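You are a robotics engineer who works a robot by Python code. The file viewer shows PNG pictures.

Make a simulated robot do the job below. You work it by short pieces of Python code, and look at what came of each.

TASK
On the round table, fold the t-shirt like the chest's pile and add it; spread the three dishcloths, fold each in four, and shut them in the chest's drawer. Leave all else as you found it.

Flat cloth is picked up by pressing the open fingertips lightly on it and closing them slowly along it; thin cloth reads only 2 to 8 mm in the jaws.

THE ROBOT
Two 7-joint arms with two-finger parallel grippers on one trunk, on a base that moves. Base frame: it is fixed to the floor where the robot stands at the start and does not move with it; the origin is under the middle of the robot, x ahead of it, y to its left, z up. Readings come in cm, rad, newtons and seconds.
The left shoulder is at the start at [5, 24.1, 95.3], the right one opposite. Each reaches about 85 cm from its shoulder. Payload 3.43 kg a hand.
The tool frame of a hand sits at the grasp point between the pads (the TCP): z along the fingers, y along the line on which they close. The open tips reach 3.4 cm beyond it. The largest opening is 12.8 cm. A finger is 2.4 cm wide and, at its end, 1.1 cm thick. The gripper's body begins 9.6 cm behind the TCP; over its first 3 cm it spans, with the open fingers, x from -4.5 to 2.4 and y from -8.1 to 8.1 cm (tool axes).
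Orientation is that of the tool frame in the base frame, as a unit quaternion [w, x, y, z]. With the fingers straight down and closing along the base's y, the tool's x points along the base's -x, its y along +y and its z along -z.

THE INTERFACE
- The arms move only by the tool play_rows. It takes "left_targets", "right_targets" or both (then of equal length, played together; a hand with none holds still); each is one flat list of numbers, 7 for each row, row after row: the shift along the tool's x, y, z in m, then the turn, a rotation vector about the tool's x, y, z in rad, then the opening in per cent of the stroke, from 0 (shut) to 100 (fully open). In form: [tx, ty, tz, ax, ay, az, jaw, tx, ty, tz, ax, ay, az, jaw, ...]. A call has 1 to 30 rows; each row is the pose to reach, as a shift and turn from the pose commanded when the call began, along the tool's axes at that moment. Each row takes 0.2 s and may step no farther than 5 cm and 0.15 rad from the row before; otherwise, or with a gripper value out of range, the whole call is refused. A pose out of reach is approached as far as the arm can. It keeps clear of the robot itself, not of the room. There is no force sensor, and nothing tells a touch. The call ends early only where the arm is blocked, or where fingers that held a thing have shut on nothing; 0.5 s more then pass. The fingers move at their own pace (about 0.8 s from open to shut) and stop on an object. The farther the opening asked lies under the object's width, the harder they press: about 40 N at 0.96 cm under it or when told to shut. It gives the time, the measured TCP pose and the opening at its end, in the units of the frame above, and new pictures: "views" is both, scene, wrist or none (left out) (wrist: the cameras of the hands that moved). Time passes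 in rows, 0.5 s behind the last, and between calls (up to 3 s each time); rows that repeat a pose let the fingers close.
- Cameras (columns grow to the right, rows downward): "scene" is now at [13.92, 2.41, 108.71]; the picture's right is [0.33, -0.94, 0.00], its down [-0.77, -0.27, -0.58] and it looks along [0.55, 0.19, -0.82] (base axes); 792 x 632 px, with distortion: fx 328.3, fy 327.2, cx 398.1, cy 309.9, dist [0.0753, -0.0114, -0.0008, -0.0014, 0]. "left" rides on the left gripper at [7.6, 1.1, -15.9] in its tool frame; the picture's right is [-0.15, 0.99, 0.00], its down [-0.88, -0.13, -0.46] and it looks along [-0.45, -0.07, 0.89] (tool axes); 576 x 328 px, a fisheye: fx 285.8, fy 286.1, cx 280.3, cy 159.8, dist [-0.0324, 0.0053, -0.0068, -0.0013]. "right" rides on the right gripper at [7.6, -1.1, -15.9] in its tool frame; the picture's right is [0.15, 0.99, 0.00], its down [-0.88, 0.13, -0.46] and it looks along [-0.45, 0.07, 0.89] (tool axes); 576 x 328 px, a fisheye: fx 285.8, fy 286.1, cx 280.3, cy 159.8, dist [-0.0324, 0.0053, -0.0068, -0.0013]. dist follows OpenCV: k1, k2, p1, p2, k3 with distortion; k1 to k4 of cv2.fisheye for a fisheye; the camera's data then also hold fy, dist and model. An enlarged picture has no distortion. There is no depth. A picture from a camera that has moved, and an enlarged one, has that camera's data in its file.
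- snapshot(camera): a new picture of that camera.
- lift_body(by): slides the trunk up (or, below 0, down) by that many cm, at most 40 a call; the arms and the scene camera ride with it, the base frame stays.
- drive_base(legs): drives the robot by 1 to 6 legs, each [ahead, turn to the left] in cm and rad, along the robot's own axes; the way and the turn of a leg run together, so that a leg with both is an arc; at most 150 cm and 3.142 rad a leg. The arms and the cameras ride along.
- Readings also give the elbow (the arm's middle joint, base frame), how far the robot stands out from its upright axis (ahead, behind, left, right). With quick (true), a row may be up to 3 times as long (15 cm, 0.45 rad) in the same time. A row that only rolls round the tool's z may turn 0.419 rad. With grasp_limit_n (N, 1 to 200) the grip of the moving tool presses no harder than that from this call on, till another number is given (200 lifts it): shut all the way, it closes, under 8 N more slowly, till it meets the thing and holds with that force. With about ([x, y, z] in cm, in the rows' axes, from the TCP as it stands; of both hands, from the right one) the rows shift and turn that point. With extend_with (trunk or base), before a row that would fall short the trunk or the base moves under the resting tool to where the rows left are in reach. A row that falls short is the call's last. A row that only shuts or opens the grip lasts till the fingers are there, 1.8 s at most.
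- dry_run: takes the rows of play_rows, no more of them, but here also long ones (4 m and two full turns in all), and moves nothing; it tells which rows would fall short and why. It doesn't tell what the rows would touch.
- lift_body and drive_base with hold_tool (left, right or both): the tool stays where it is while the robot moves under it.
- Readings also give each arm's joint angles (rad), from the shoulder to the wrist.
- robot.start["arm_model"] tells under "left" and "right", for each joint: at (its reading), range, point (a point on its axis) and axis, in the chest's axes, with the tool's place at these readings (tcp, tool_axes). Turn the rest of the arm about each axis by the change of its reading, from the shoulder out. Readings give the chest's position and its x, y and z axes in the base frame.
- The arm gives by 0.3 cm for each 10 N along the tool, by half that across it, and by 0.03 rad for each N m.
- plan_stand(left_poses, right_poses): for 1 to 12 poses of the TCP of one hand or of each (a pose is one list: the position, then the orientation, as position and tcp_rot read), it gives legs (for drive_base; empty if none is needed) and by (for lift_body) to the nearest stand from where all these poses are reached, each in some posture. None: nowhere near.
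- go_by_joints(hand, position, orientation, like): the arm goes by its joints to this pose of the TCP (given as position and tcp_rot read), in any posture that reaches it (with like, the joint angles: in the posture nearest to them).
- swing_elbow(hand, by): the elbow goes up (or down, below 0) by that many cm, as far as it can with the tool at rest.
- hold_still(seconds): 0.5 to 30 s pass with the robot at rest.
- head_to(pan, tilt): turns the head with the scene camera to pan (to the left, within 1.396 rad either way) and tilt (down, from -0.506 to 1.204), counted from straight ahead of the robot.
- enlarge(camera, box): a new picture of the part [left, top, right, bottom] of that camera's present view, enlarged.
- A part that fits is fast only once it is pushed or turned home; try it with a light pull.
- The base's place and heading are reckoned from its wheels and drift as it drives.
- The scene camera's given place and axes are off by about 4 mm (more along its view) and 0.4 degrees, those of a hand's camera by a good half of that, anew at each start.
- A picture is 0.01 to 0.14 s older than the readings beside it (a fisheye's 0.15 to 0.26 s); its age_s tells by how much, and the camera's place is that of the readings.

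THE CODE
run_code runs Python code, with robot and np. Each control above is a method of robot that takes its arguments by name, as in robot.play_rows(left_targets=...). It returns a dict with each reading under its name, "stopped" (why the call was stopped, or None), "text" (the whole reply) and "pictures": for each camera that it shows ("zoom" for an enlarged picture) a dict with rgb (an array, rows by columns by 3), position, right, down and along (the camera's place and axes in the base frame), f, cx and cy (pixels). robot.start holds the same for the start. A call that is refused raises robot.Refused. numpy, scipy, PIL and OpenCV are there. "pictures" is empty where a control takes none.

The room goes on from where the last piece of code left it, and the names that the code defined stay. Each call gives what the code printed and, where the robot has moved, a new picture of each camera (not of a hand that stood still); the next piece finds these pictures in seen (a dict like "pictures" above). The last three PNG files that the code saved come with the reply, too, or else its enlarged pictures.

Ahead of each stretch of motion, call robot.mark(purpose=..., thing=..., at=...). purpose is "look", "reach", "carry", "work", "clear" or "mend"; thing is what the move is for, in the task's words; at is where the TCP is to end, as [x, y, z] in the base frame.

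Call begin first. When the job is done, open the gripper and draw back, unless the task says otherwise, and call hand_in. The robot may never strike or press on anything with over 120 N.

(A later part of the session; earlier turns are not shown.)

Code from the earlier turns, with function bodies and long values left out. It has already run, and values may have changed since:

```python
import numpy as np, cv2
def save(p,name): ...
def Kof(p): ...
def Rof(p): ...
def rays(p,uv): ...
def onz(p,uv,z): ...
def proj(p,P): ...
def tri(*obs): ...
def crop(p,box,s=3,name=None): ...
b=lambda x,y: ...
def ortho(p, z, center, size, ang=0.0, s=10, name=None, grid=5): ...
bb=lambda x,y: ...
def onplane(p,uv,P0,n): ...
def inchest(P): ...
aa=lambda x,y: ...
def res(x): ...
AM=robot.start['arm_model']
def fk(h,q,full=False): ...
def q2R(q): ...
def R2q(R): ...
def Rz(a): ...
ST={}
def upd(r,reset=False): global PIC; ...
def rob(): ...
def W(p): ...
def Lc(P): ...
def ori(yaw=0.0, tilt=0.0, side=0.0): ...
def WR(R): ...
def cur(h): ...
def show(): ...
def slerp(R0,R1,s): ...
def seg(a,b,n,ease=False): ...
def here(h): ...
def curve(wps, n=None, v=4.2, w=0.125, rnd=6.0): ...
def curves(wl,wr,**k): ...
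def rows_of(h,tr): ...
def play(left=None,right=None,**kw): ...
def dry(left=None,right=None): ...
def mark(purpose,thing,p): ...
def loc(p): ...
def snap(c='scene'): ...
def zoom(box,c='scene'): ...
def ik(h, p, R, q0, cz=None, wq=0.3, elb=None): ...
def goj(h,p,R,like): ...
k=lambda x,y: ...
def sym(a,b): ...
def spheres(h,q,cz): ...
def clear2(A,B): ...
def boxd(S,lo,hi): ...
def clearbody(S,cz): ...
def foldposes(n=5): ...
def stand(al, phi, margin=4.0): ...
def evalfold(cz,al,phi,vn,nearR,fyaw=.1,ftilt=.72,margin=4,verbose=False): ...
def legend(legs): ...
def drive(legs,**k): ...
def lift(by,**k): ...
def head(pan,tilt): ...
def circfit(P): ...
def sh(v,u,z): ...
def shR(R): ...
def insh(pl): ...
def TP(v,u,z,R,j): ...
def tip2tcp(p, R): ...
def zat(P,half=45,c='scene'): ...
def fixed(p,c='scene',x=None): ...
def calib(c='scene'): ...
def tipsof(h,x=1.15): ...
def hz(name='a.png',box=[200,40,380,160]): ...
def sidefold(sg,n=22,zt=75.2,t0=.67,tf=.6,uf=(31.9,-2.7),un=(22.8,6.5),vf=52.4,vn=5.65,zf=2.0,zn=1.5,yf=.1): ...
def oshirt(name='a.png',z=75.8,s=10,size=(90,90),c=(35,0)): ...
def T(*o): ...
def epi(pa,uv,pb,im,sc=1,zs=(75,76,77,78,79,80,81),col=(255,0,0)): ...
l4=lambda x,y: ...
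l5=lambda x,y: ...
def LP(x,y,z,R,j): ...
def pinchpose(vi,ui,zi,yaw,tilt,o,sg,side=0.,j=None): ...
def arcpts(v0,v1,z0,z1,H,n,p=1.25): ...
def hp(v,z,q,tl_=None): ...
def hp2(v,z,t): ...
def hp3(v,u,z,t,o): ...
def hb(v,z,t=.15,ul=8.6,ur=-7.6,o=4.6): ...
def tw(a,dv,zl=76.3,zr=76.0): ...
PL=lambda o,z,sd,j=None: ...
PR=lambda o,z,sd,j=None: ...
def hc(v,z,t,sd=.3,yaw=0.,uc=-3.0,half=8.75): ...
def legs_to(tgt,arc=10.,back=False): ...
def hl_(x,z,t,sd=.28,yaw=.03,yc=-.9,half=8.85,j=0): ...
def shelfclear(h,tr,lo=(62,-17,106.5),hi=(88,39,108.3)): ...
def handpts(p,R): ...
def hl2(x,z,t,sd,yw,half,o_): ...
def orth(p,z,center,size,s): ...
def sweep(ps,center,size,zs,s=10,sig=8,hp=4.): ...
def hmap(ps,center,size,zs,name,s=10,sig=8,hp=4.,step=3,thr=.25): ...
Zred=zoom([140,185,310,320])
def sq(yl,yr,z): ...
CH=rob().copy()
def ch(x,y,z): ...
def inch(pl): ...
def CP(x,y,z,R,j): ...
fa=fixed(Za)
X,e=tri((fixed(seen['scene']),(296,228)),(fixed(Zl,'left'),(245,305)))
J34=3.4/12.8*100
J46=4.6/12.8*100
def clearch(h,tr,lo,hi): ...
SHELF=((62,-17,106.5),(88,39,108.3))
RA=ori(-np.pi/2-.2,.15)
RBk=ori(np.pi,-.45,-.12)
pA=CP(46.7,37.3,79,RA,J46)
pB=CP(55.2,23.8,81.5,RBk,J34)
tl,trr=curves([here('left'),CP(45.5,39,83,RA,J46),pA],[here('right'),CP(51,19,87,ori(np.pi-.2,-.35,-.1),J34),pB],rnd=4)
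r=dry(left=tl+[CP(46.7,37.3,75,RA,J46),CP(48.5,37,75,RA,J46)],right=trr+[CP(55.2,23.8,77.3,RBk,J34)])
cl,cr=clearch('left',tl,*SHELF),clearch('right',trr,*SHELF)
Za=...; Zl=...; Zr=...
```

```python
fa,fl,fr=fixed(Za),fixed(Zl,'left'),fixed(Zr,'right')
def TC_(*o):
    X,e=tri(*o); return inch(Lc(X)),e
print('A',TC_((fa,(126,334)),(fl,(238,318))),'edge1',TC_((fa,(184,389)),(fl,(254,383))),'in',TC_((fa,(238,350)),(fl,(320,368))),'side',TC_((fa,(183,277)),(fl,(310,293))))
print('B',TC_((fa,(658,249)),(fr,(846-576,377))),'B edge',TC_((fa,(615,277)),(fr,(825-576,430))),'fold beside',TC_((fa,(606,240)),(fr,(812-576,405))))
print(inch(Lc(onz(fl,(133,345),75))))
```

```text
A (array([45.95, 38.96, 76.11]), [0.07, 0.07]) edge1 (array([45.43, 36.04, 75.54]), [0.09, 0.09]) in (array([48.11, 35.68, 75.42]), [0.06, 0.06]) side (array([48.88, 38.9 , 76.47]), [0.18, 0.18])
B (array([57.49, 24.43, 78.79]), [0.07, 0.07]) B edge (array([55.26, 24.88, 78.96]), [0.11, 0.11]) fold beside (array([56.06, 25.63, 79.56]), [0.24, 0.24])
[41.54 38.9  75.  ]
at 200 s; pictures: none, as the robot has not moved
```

```python
def padpose(P,R,o,sg,j=None):
    # pad (sg=+1: tool +y finger) low end at P (robot frame)
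    c=np.array(P,float)-R[:,1]*sg*o/2; return (tip2tcp(c,R),R,o/12.8*100 if j is None else j)
RAl=Rz(CH[2]-rob()[2])@ori(-np.pi/2-.2,.15); RBl=Rz(CH[2]-rob()[2])@ori(np.pi-.2,-.45,-.1)
print(RAl[:,1],RBl[:,1])
PA=lambda o,z,j=None:padpose(ch(48.5,37.7,z),RAl,o,1,j); PB=lambda o,z,j=None:padpose(ch(55.6,25.25,z),RBl,o,-1,j)
tl=seg(here('left'),PA(4.2,74.95),5)+[PA(4.2,74.9)]; trr=[PB(3.2,80.3)]+seg(PB(3.2,80.3),PB(3.2,77.2),4)+[PB(3.2,77.2)]
mark('reach','red dishcloth',tl[-1][0]); play(left=tl,right=trr); show(); Zl,Zr=hz(box=[200,50,370,170]); Za=zat(ch(52,31,77),75); save(Za,'b.png')
```

```text
[ 0.7  -0.71  0.  ] [-0.68 -0.73 -0.09]
Traceback (most recent call last):
  File "code94", line 9, in <module>
    mark('reach','red dishcloth',tl[-1][0]); play(left=tl,right=trr); show(); Zl,Zr=hz(box=[200,50,370,170]); Za=zat(ch(52,31,77),75); save(Za,'b.png')
                                             ~~~~^^^^^^^^^^^^^^^^^^^
Refused: row 1 steps farther than a row can; nothing moved
at 200 s; pictures: scene
```

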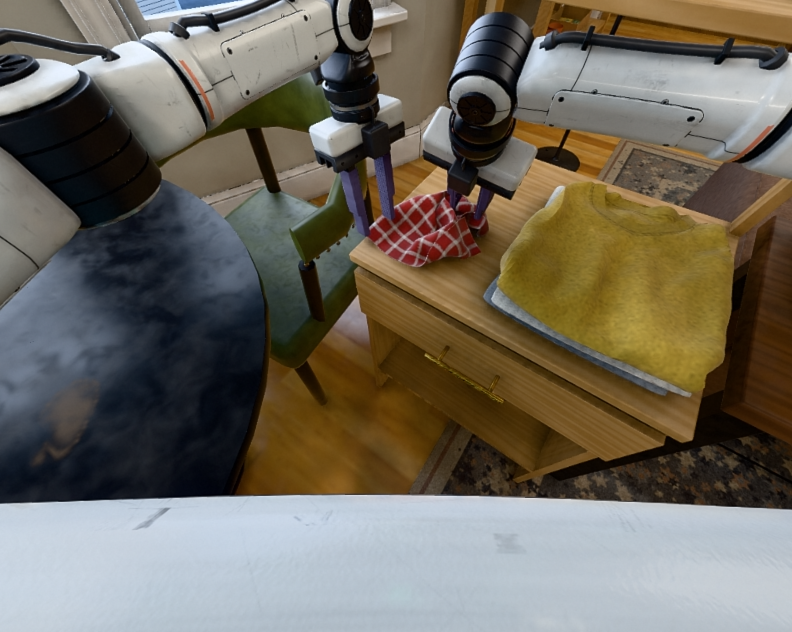

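```python
RBl=Rz(CH[2]-rob()[2])@ori(np.pi-.15,-.45,-.14)
PA=lambda o,z,j=None:padpose(ch(48.6,38.1,z),RAl,o,1,j); PB=lambda o,z,j=None:padpose(ch(55.6,25.3,z),RBl,o,-1,j)
tl=seg(here('left'),PA(4.2,74.95),5)+[PA(4.2,74.9)]; trr=seg(here('right'),PB(3.2,80.2),2)+seg(PB(3.2,80.2),PB(3.2,77.2),4)
r=dry(left=tl,right=trr); assert 'every row' in r['text']
mark('reach','red dishcloth',tl[-1][0]); play(left=tl,right=trr); show(); Zl,Zr=hz(box=[200,50,370,170]); Za=zat(ch(52,31,77),75); save(Za,'b.png')
```

```text
every row is in reach
left loc [59.32  5.16 78.72] err [ 0.04 -0.14  0.29] rerr 0.006 open 4.19 q [1.442, 0.024, -1.487, 0.611, 1.576, -1.539, -1.782] elb [ 35.69  22.58 104.1 ]
right loc [ 58.23 -11.74  80.55] err [-0.05 -0.15  0.02] rerr 0.003 open 3.2 q [1.452, 0.365, -1.607, 1.503, 0.993, -1.497, -1.25] elb [ 34.38 -33.65 104.3 ]
t 202.4 rob [ 5.42 26.93  0.27] chest z 107.86 out [70.0, 28.0, 30.0, 39.0]
at 203 s; pictures: scene, right, left, a.png, b.png
```

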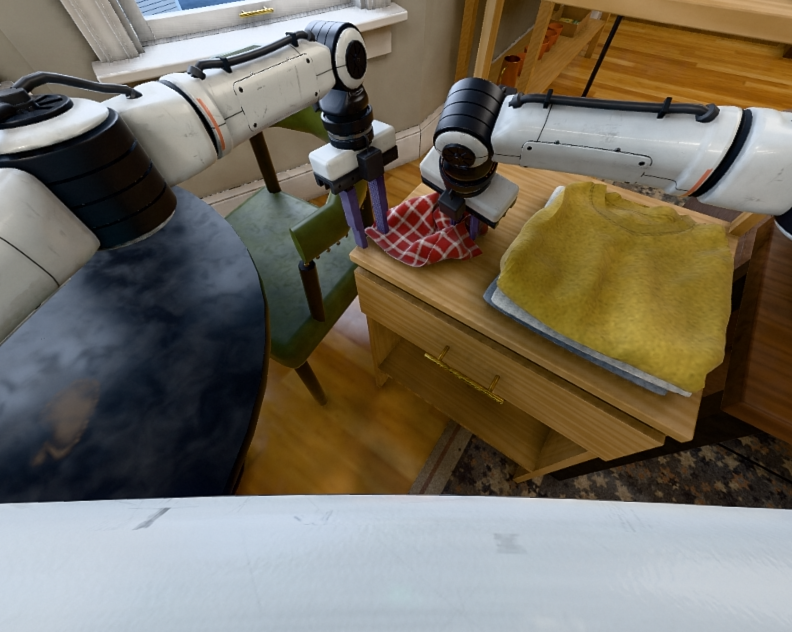

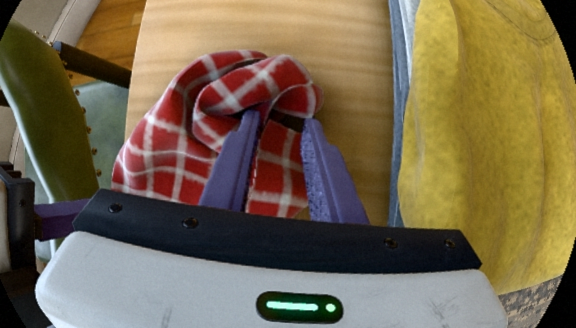

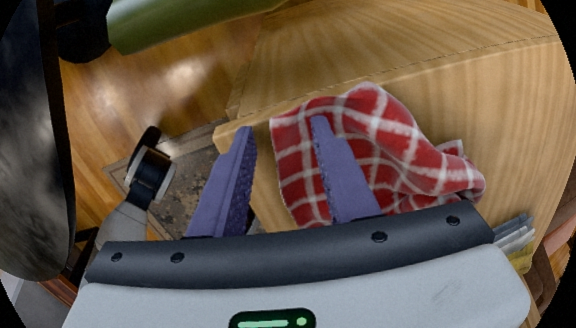

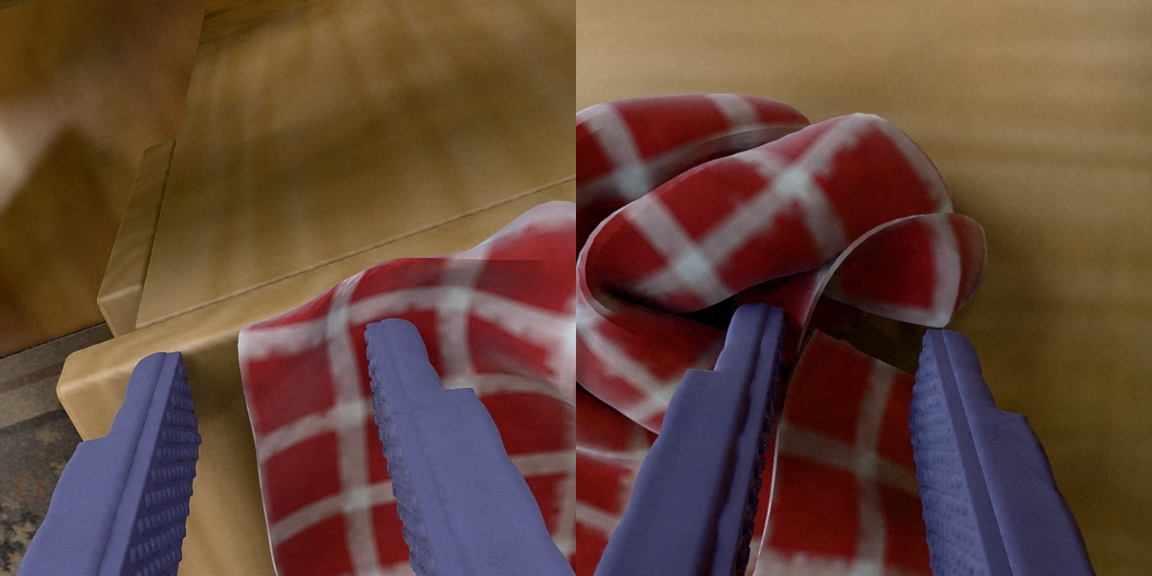

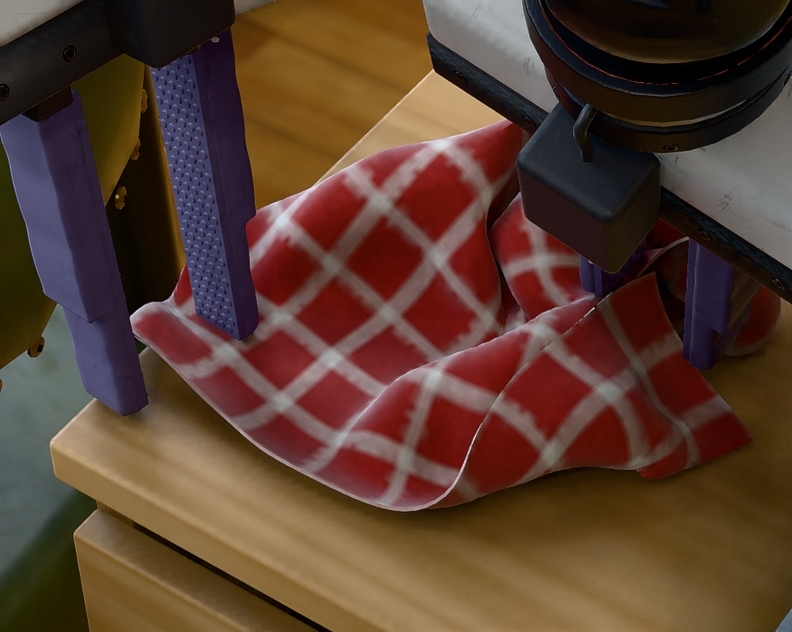

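```python
fa,fl,fr=fixed(Za),fixed(Zl,'left'),fixed(Zr,'right')
print('B',TC_((fa,(654,273)),(fr,(815-576,330))),'B edge',TC_((fa,(606,298)),(fr,(779-576,432))),'cross',TC_((fa,(637,355)),(fr,(868-576,459))),'side',TC_((fa,(673,327)),(fr,(884-576,368))))
print([inch(Lc(x)) for x in np.r_[tipsof('right',1.2),tipsof('right',-1.2)]])
```

```text
B (array([57.32, 24.25, 77.92]), [0.13, 0.13]) B edge (array([54.96, 24.92, 78.22]), [0.11, 0.11]) cross (array([54.39, 23.05, 77.03]), [0.23, 0.23]) side (array([56.58, 22.76, 76.76]), [0.23, 0.23])
[array([57.74, 24.82, 78.24]), array([57.45, 21.66, 77.85]), array([55.61, 25.15, 77.2 ]), array([55.32, 21.99, 76.8 ])]
at 203 s; pictures: none, as the robot has not moved
```

```python
PB=lambda o,z,j=None:padpose(ch(56.0,25.2,z),RBl,o,-1,j)
tl=[PA(4.2,75.0)]*2; trr=[PB(3.2,76.5),PB(3.2,76.0)]
for oa,ob in zip([3.7,3.2,2.7,2.2,1.7,1.3],[2.9,2.6,2.3,2.0,1.6,1.3]): tl.append(PA(oa,75.0)); trr.append(PB(ob,76.0))
tl+=[PA(.4,75.0,0)]*4; trr+=[PB(.6,76.0,0)]*4
play(left=tl,right=trr); show(); Zl,Zr=hz(box=[200,50,370,170]); Za=zat(ch(52,31,77),75); save(Za,'b.png')
```

```text
left loc [60.65  3.89 78.73] err [ 0.02 -0.05  0.2 ] rerr 0.006 open 0.23 q [1.463, -0.15, -1.475, 0.283, 1.574, -1.546, -1.932] elb [ 35.1   17.14 104.5 ]
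right loc [ 59.35 -11.05  79.52] err [-0.02 -0.17  0.03] rerr 0.007 open 0.18 q [1.461, 0.323, -1.639, 1.431, 1.004, -1.457, -1.26] elb [ 34.73 -32.39 104.1 ]
t 205.0 rob [ 5.42 26.93  0.27] chest z 107.56 out [71.0, 28.0, 30.0, 38.0]
at 205 s; pictures: scene, right, left, a.png, b.png
```

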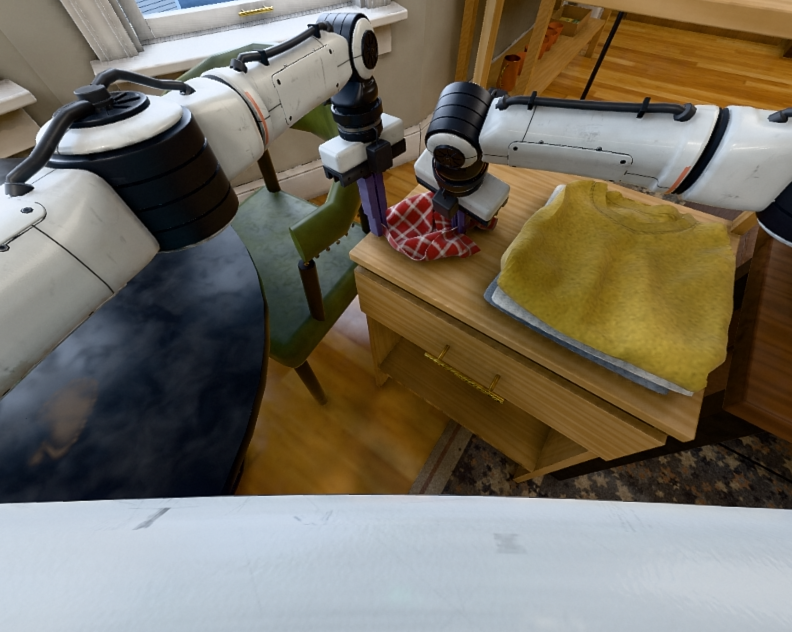

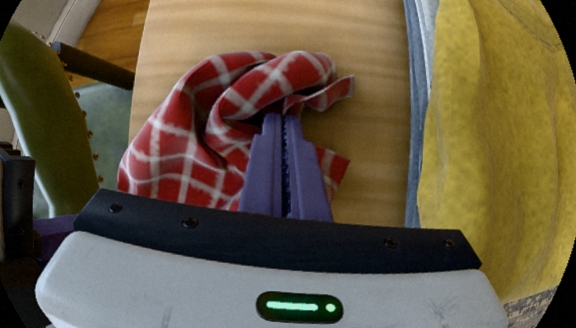

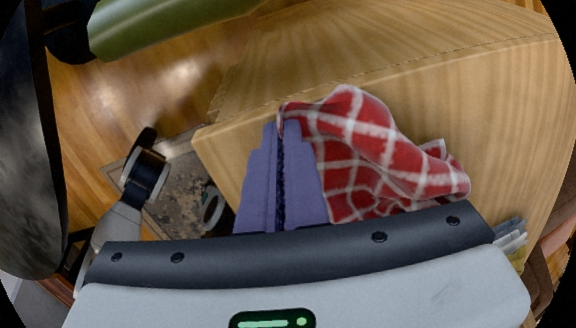

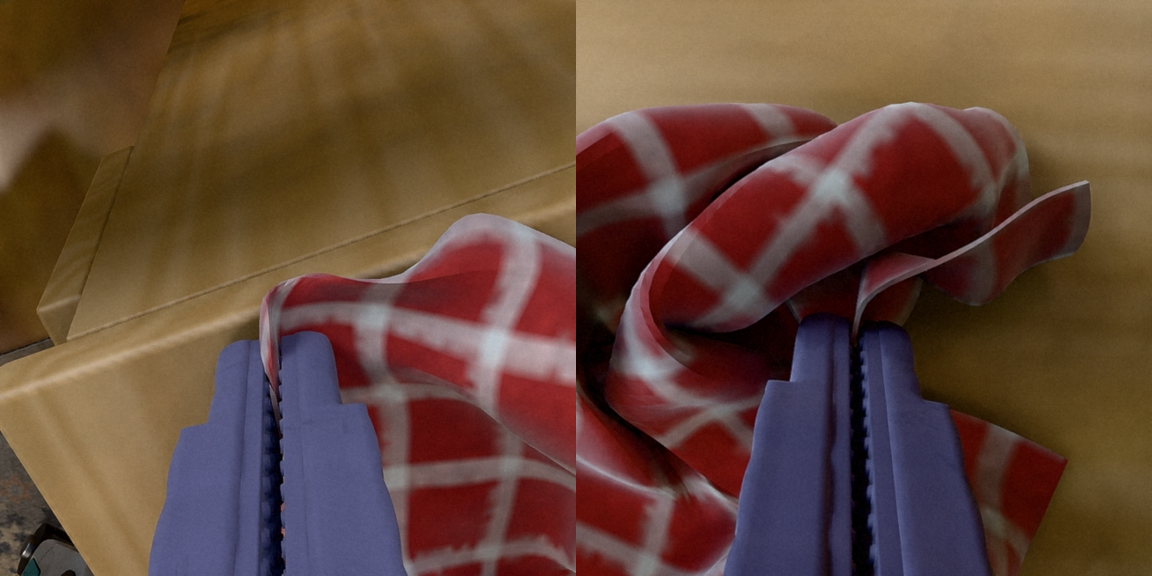

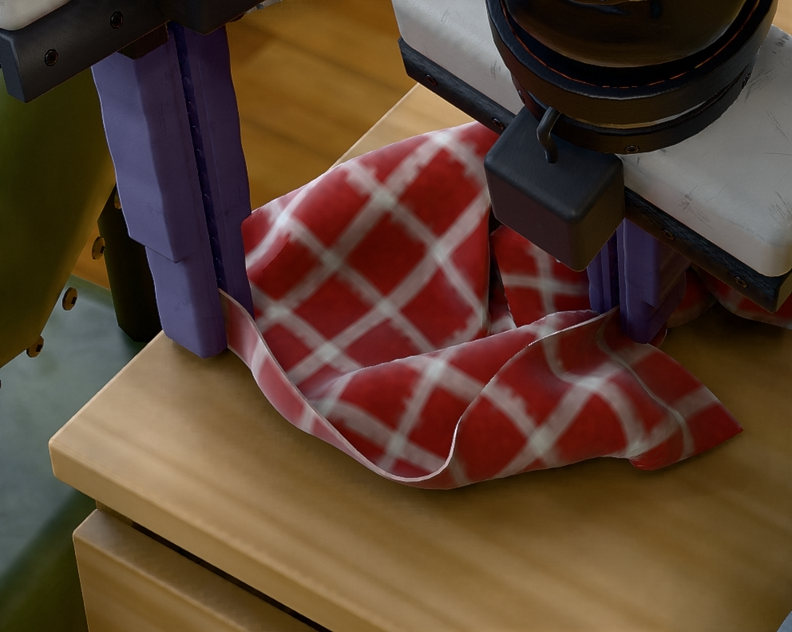

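```python
RLh=ori(-np.pi/2,.1); RRh=ori(np.pi/2,.1)
tl,trr=curves([here('left'),LP(55,6,82,ori(-2.1,.12),0),LP(47,11,98,RLh,0)],[here('right'),LP(55,-11.5,83,ori(2.2,-.3,-.1),0),LP(47,-12,98,RRh,0)],v=3.2,rnd=4)
cl,cr=clearch('left',tl,*SHELF),clearch('right',trr,*SHELF); print(cl,cr); r=dry(left=tl,right=trr)
if 'every row' in r['text'] and min(cl.min(),cr.min())>2:
    mark('carry','red dishcloth',tl[-1][0]); play(left=tl,right=trr); show()
```

```text
[ 9.4 11.2 11.3 11.9 12.5 13.6 15.2 17.  19.1 20.2] [6.1 4.9 4.4 4.3 4.5 5.1 6.3 6.9 7.2 7.5]
every row is in reach
left loc [ 47.1   10.41 101.49] err [ 0.1  -0.17 -0.01] rerr 0.006 open 0.23 q [1.841, 0.501, -1.398, 1.518, 1.855, -1.789, -0.487] elb [ 31.92  36.93 115.4 ]
right loc [ 47.04 -11.77 101.52] err [ 0.04 -0.19  0.02] rerr 0.003 open 0.18 q [1.836, 0.517, -1.389, 1.527, 1.852, -1.801, -0.487] elb [ 31.78 -38.11 115.2 ]
t 208.0 rob [ 5.42 26.93  0.27] chest z 107.57 out [54.0, 28.0, 44.0, 44.0]
at 208 s; pictures: scene, right, left
```

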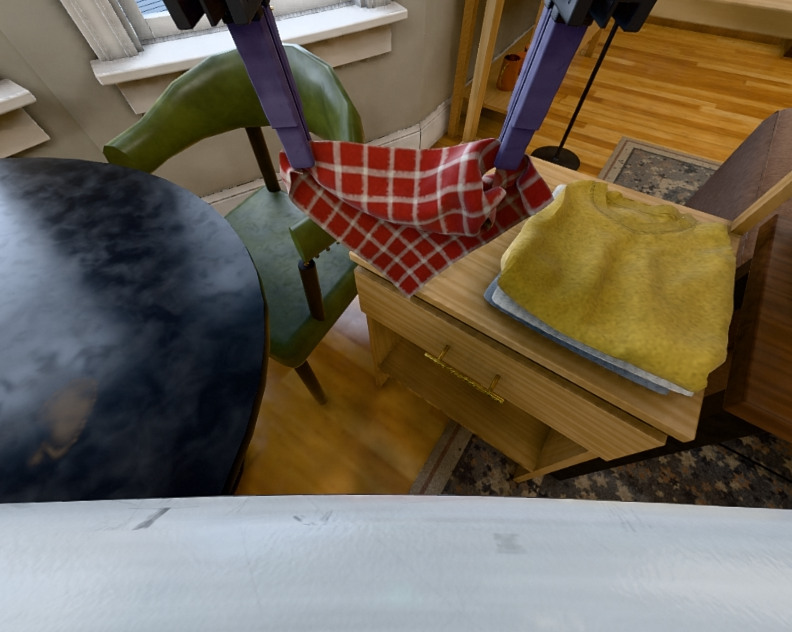

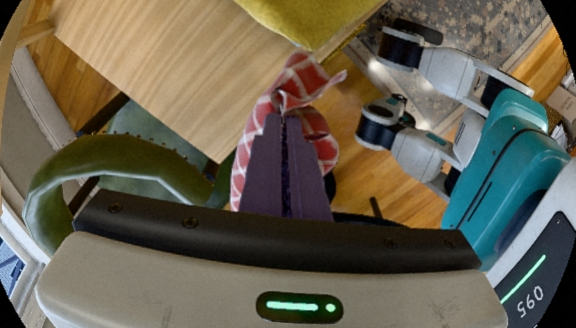

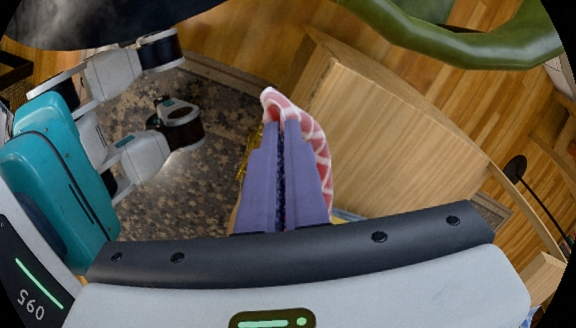

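```python
show()
p=snap('scene')
import inspect
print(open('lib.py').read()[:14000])
```

```text
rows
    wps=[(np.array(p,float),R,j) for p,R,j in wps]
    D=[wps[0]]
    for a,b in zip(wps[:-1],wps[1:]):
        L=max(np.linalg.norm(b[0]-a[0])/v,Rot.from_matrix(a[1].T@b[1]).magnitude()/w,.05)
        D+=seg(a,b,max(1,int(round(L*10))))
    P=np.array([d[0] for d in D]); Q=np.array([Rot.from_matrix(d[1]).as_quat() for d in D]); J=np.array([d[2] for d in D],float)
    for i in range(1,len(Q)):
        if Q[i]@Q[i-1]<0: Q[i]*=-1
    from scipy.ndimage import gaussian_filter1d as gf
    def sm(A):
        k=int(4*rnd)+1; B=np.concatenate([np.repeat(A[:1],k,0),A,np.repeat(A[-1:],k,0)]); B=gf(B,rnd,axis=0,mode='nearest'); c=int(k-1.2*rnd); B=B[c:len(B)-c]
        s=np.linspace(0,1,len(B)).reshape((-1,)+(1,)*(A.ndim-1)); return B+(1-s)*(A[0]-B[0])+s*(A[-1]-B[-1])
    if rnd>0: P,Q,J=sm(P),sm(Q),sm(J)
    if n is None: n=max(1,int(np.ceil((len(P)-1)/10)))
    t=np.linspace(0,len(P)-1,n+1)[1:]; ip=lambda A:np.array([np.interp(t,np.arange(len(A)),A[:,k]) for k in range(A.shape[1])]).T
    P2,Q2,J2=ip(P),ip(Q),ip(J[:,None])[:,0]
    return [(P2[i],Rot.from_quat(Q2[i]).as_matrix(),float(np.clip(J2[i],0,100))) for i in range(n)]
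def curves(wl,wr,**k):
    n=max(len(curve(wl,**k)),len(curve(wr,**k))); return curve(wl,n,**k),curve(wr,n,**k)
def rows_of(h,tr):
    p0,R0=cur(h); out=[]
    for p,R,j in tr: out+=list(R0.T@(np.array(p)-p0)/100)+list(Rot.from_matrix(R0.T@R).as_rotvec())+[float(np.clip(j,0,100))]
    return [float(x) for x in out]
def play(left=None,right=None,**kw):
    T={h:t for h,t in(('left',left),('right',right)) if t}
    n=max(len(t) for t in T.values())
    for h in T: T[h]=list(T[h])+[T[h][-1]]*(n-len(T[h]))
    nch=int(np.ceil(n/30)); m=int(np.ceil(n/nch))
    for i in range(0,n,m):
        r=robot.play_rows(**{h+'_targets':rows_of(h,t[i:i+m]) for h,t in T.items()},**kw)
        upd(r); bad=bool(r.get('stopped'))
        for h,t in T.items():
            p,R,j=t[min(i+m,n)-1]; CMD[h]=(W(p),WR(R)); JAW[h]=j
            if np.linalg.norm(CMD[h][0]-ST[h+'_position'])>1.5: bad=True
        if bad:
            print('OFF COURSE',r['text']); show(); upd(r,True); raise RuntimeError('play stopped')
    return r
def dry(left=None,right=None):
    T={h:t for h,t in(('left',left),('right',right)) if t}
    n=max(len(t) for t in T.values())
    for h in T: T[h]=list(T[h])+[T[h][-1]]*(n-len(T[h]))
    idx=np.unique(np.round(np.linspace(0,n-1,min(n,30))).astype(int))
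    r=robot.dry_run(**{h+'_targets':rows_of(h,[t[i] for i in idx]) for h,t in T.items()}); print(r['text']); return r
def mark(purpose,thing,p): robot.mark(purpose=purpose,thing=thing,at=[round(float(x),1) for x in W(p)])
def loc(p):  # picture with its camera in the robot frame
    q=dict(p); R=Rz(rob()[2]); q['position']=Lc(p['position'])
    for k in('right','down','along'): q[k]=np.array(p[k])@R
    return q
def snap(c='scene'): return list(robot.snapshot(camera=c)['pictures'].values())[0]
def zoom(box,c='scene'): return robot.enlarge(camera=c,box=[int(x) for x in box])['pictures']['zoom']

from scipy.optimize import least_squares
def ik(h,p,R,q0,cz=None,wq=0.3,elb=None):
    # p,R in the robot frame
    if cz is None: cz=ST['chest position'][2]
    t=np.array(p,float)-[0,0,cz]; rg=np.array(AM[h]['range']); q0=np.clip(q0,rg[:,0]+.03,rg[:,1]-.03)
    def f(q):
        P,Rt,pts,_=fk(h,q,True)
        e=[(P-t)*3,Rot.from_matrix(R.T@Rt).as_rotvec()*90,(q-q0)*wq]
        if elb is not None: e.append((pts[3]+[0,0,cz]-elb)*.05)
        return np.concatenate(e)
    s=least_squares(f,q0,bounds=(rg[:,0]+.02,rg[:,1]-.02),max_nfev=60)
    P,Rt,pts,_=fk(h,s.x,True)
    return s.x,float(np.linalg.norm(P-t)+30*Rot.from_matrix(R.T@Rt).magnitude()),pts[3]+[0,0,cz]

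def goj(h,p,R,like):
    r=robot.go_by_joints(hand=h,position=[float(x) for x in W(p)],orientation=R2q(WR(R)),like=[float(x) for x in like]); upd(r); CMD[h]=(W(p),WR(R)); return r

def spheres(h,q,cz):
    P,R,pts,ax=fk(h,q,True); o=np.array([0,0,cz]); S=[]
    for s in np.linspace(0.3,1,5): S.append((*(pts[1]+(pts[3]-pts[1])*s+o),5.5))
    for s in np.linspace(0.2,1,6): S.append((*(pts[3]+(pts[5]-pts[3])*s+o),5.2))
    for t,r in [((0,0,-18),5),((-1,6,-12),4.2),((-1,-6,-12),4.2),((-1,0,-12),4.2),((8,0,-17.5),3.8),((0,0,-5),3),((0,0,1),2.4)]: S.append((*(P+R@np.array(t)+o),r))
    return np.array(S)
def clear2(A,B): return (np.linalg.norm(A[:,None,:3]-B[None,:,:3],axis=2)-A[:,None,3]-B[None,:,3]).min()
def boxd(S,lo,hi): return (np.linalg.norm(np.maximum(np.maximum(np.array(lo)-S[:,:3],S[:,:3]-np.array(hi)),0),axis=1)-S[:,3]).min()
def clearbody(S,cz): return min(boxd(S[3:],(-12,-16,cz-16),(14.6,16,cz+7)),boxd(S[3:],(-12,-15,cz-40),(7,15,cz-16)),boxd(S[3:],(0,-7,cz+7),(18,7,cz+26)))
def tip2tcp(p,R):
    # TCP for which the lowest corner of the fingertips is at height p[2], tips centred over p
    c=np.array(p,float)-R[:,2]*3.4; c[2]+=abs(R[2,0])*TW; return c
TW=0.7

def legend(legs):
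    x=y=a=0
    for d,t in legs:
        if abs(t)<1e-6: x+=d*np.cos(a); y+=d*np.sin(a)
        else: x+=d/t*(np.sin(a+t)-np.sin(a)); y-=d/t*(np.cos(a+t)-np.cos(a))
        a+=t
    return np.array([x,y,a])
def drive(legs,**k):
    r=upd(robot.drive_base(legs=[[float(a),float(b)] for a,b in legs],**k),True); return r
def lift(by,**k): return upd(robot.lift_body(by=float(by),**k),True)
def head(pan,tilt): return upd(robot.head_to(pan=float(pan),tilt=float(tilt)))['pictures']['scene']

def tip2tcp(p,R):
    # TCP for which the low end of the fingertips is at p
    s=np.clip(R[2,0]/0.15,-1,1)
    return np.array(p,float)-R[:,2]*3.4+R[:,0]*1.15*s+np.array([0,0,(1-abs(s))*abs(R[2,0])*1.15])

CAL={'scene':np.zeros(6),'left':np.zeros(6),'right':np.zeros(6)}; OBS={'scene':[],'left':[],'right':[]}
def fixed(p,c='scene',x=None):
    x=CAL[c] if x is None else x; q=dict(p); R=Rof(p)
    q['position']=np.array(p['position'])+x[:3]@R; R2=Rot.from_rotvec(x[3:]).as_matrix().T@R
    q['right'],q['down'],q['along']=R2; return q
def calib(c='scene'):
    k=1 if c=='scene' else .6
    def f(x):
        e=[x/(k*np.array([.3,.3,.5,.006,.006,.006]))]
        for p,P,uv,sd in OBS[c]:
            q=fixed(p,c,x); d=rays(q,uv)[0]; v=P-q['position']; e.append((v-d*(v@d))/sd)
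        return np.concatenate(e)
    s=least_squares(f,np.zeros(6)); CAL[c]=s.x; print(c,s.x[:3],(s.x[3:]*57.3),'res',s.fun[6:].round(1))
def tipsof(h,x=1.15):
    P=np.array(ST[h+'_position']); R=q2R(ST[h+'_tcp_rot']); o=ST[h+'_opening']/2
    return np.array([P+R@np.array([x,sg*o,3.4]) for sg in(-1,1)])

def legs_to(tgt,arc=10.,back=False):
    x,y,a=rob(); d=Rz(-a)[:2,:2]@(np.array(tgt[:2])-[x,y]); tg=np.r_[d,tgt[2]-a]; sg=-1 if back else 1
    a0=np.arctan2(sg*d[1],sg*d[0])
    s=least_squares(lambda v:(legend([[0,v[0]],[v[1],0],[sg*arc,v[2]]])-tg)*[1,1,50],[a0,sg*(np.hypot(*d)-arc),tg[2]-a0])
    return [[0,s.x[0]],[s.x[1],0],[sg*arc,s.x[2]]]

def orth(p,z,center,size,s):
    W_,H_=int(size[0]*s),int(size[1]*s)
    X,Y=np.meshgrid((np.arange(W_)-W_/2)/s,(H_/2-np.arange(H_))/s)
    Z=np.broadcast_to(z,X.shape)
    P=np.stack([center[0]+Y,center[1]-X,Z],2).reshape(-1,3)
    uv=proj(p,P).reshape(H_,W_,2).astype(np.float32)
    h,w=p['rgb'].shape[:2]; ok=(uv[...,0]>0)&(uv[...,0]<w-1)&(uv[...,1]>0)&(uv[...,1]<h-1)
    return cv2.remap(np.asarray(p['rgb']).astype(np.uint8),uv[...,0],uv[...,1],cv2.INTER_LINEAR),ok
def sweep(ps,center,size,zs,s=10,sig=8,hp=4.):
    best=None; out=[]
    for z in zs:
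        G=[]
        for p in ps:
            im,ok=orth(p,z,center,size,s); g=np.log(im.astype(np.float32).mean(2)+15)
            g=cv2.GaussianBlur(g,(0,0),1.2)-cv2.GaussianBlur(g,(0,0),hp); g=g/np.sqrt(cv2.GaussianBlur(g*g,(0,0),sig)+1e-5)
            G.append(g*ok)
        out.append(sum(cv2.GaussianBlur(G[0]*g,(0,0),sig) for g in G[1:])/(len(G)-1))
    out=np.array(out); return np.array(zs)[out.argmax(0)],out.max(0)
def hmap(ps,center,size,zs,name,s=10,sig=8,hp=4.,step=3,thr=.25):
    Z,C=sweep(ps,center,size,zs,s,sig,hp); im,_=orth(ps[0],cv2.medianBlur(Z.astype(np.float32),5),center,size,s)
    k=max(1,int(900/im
at 209 s; pictures: none, as the robot has not moved
```

```python
s=open('lib.py').read()
i=s.find('def hmap'); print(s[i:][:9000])
from PIL import Image
Image.fromarray(np.asarray(snap('scene')['rgb']).astype(np.uint8)).save('a.png')
Image.fromarray(np.hstack([np.asarray(snap('left')['rgb']),np.asarray(snap('right')['rgb'])]).astype(np.uint8)).save('b.png')
show()
```

```text
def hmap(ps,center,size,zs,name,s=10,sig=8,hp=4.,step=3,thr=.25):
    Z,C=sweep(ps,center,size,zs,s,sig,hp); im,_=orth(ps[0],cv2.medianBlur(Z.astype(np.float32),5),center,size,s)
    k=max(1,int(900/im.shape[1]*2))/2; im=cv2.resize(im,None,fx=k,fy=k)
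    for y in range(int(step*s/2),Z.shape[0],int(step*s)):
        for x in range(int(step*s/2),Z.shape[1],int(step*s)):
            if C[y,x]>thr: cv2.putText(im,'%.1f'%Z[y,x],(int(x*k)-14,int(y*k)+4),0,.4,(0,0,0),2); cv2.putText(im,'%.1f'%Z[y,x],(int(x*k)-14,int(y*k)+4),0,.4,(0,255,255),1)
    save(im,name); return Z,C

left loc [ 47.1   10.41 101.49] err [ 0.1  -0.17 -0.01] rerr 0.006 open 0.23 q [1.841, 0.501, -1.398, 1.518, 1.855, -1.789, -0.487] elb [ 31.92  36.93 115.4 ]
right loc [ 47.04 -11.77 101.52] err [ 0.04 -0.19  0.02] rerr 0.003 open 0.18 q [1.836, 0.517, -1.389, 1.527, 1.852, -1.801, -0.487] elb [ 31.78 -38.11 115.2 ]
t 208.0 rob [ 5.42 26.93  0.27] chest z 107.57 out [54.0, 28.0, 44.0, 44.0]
at 209 s; pictures: a.png, b.png
```

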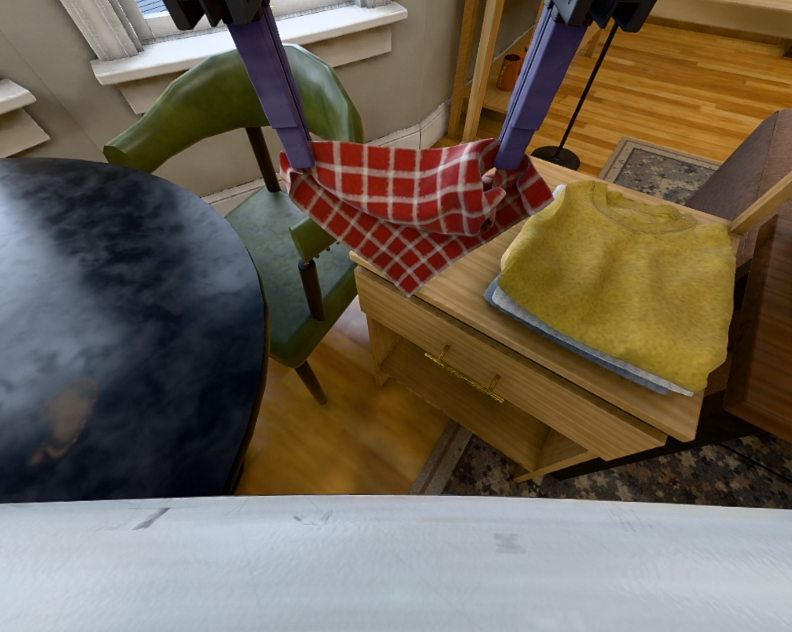

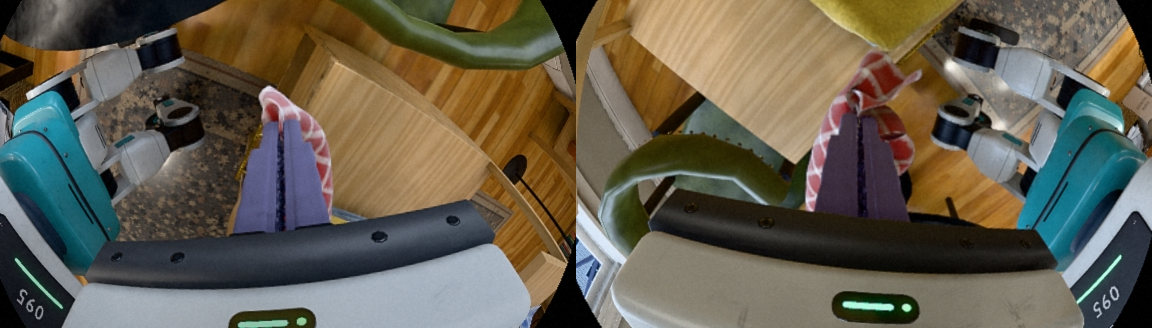

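```python
z=zoom([265,90,575,310]); save(z['rgb'],'a.png')
z2=zoom([430,110,570,250]); save(z2['rgb'],'b.png')
z3=zoom([210,30,380,170],'right'); save(z3['rgb'],'c.png')
```

```text
at 209 s; pictures: a.png, b.png, c.png
```

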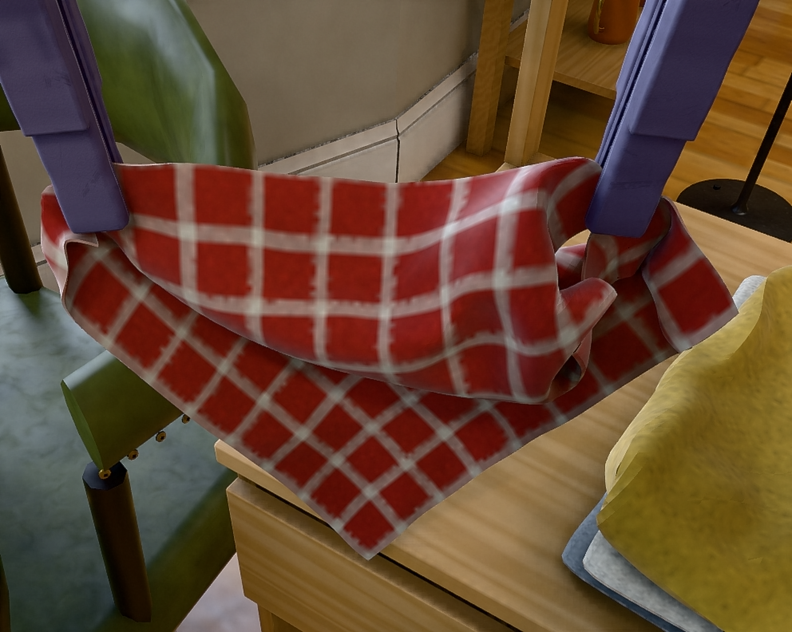

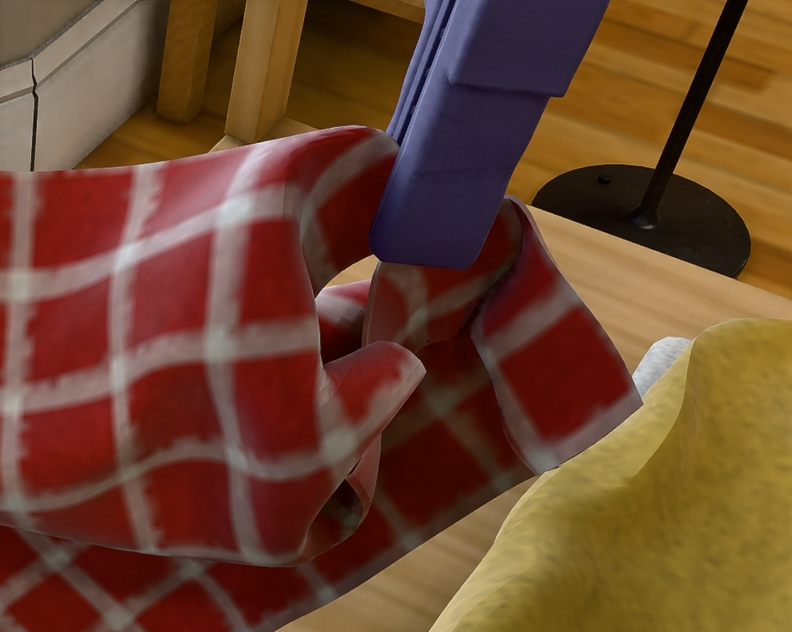

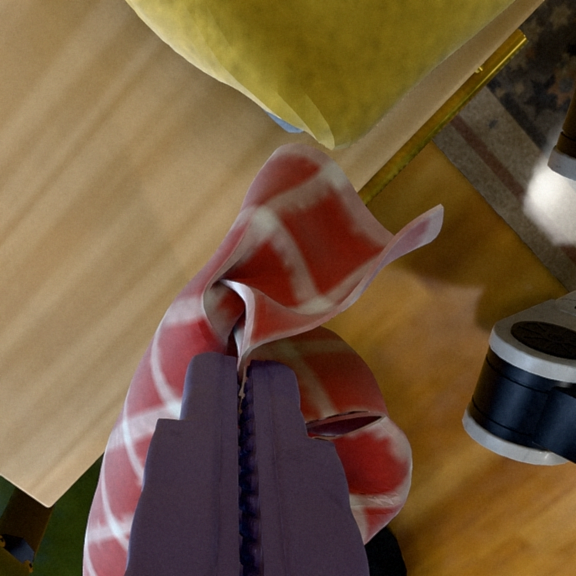

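```python
q=loc(fixed(z))
for uv in [(368,558),(737,312),(615,290),(45,190)]:
    d=rays(q,uv)[0]; o=q['position']
    print(uv,[ (o+d*(x-o[0])/d[0]).round(1) for x in (44,47,50)])
print(AM['left']['range'])
print(ori(0,0),ori(-np.pi/2,.1))
```

```text
(368, 558) [array([44. , -1.7, 77.5]), array([47. , -1.8, 73.2]), array([50. , -2. , 68.9])]
(737, 312) [array([ 44. , -16.8,  96. ]), array([ 47. , -18.5,  93.5]), array([ 50. , -20.2,  91.1])]
(615, 290) [array([ 44. , -11.3,  97. ]), array([ 47. , -12.5,  94.7]), array([ 50. , -13.6,  92.4])]
(45, 190) [array([ 44. ,  11.1, 101.3]), array([47. , 12.2, 99.4]), array([50. , 13.3, 97.5])]
[[-1.15192, 2.96706], [-0.40143, 2.56563], [-2.56563, 2.56563], [0.03491, 2.51327], [-2.86234, 2.86234], [-2.00713, 2.00713], [-3.00197, 3.00197]]
[[-1.  0.  0.]
 [ 0.  1.  0.]
 [ 0.  0. -1.]] [[-0.   1.   0. ]
 [ 1.   0.  -0.1]
 [-0.1  0.  -1. ]]
at 209 s; pictures: none, as the robot has not moved
```

```python
RL=ori(-np.pi/2,.1); RR=ori(np.pi/2,.1)
tl,tr=curves([here('left'),(np.array([36,12.,106.]),RL,0)],[here('right'),(np.array([36,-10.2,106.]),RR,0)],v=3,rnd=3)
r=dry(left=tl,right=tr)
TBP=(6.45,38.3,1.479)
lg=legs_to(TBP,arc=6.); print(lg,len(tl))
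if 'every row' in r['text']:
    mark('carry','red dishcloth',(36,12,106)); play(left=tl,right=tr); show()
```

```text
every row is in reach
[[0, np.float64(1.2079717866454553)], [np.float64(5.416560505790033), 0], [6.0, np.float64(-0.0019717866454553425)]] 5
left loc [ 36.08  11.89 106.04] err [ 0.08 -0.11  0.04] rerr 0.008 open 0.23 q [2.005, 0.658, -1.347, 1.873, 2.096, -1.808, -0.229] elb [ 28.04  41.24 118.7 ]
right loc [ 36.03 -10.37 106.  ] err [ 0.03 -0.17  0.  ] rerr 0.003 open 0.18 q [2.002, 0.59, -1.347, 1.848, 2.089, -1.794, -0.182] elb [ 29.15 -40.07 119.1 ]
t 210.3 rob [ 5.42 26.93  0.27] chest z 107.45 out [43.0, 28.0, 48.0, 46.0]
at 210 s; pictures: scene, right, left
```

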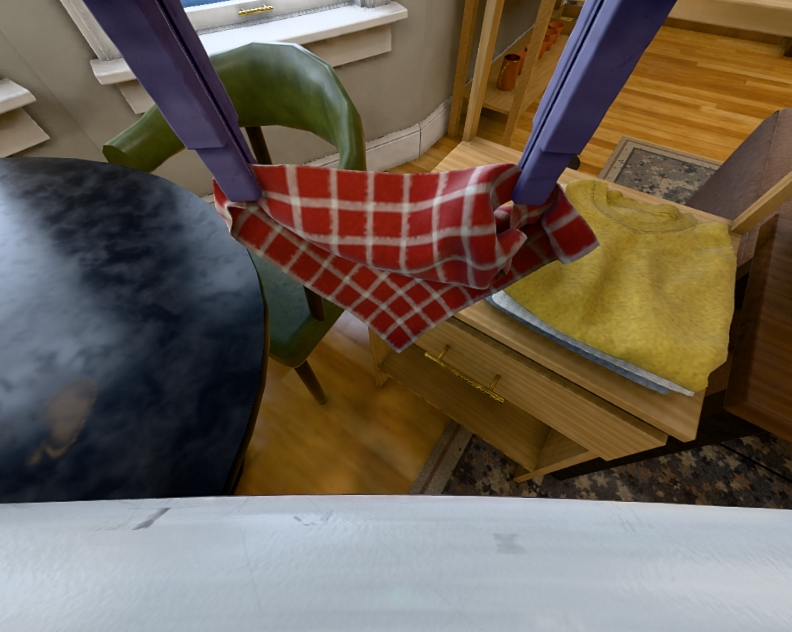

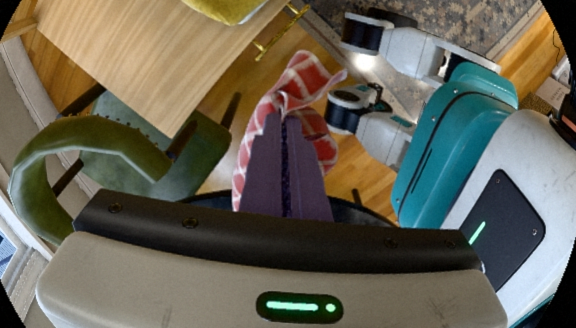

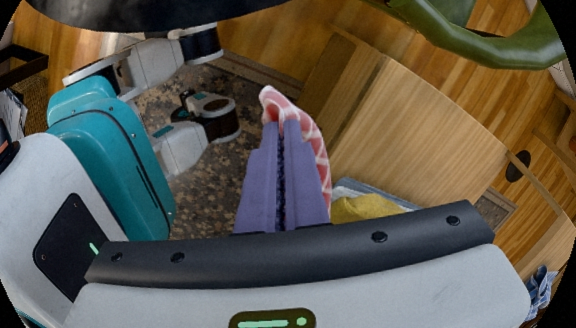

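```python
robot.mark(purpose='carry',thing='red dishcloth',at=[-2.2,75.3,106])
r=drive([[0,1.208],[11.4,0]]); print(r['stopped']); show()
```

```text
None
left loc [ 36.27  11.78 105.95] err [0. 0. 0.] rerr 0.000 open 0.23 q [2.004, 0.658, -1.347, 1.876, 2.094, -1.808, -0.22] elb [ 28.3   41.11 118.6 ]
right loc [ 36.17 -10.47 106.  ] err [0. 0. 0.] rerr 0.000 open 0.18 q [2.002, 0.588, -1.347, 1.848, 2.089, -1.794, -0.176] elb [ 29.13 -40.1  119.1 ]
t 214.8 rob [ 6.25 37.92  1.47] chest z 107.45 out [43.0, 28.0, 48.0, 46.0]
at 215 s; pictures: scene, right, left
```

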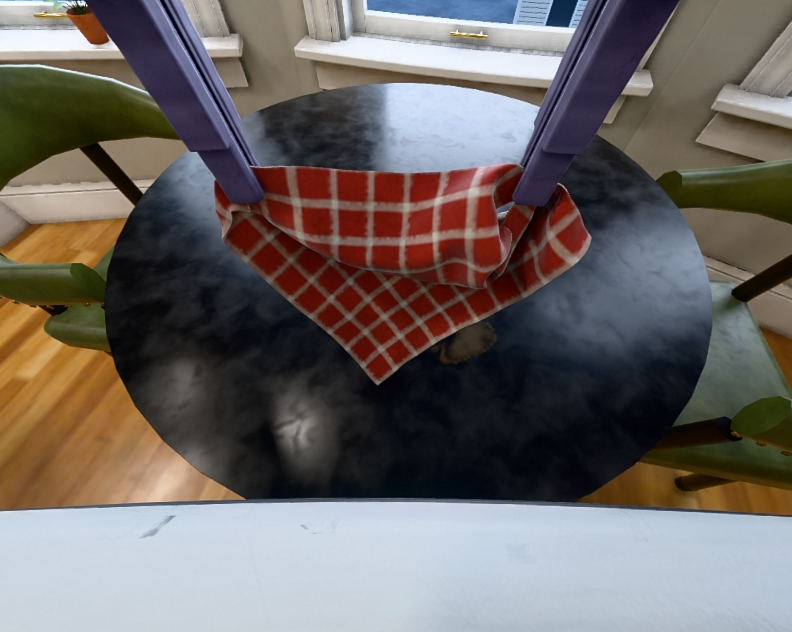

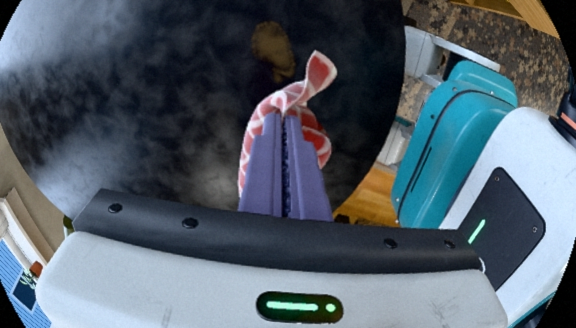

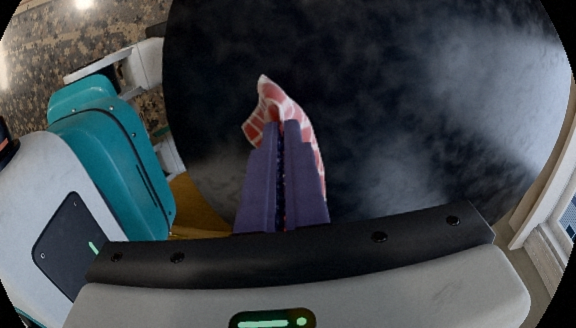

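```python
p=loc(fixed(snap()))
E=np.array([onz(p,uv,75.0).ravel() for uv in [(106,290),(135,405),(200,472),(245,497),(580,498),(650,445),(700,370),(711,300),(680,212),(640,165),(500,93),(400,83),(300,97),(150,185)]])
from scipy.optimize import least_squares
s=least_squares(lambda v:np.hypot(E[:,0]-v[0],E[:,1]-v[1])-v[2],[66,0,52]); print(s.x,s.fun.round(1)); TAB=s.x
RL2=ori(-np.pi/2,.1,0); RR2=ori(np.pi/2,.1,0)
wl=[here('left'),LP(39,12.3,97,RL,0),LP(56,12.3,78,RL,0)]
wr=[here('right'),LP(39,-10.5,97,RR,0),LP(56,-10.5,78,RR,0)]
tl,tr=curves(wl,wr,v=2.6,rnd=3); print(len(tl)); r=dry(left=tl,right=tr)
if 'every row' in r['text']:
    mark('carry','red dishcloth',tl[-1][0]); play(left=tl,right=tr); show()
```

```text
[65.53 -1.74 51.89] [-0.1  0.1  0.2  0.   0.1 -0.2 -0.2 -0.1 -0.1  0.1  0.7 -0.2 -0.5  0.2]
13
every row is in reach
left loc [55.95 11.91 81.5 ] err [-0.05  0.03  0.  ] rerr 0.003 open 0.23 q [1.552, 0.433, -1.621, 1.25, 1.644, -1.436, -0.759] elb [ 34.09  34.85 106.8 ]
right loc [ 55.84 -10.09  81.55] err [-0.16 -0.01  0.05] rerr 0.003 open 0.18 q [1.552, 0.365, -1.62, 1.223, 1.635, -1.435, -0.719] elb [ 34.69 -33.72 106.8 ]
t 221.0 rob [ 6.25 37.97  1.47] chest z 107.47 out [62.0, 28.0, 42.0, 40.0]
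at 221 s; pictures: scene, right, left
```

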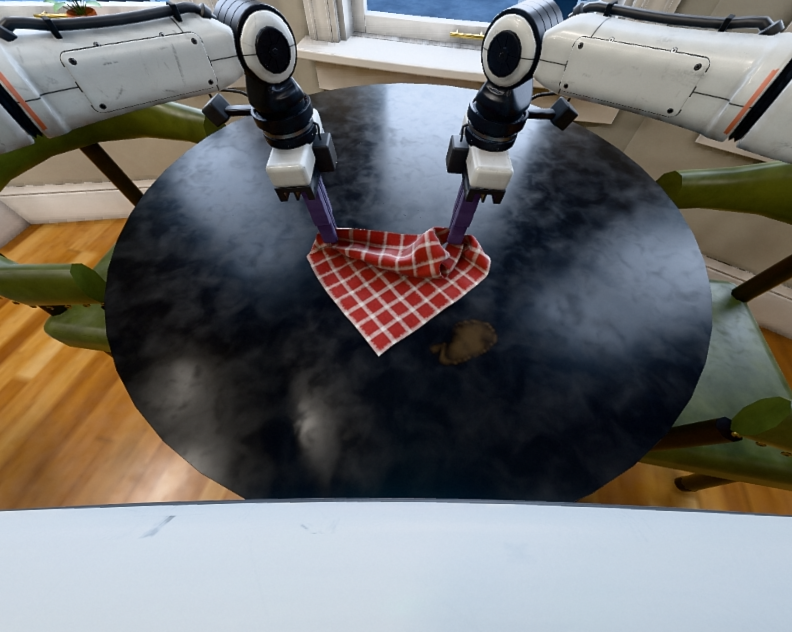

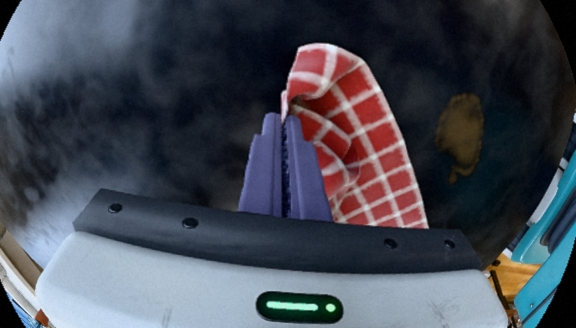

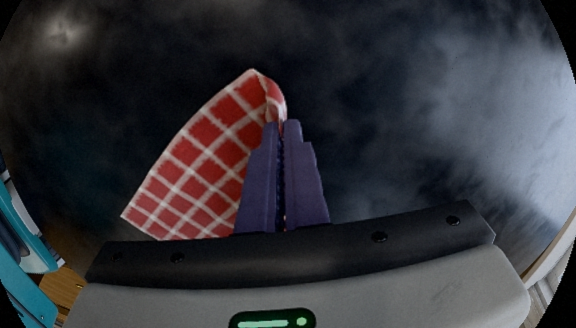

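```python
z=zoom([290,200,510,376]); q=loc(fixed(z)); save(z['rgb'],'a.png')
o=ortho(q,75.2,(48,0),(44,40),0,20,'b.png',5)
```

```text
at 221 s; pictures: a.png, b.png
```

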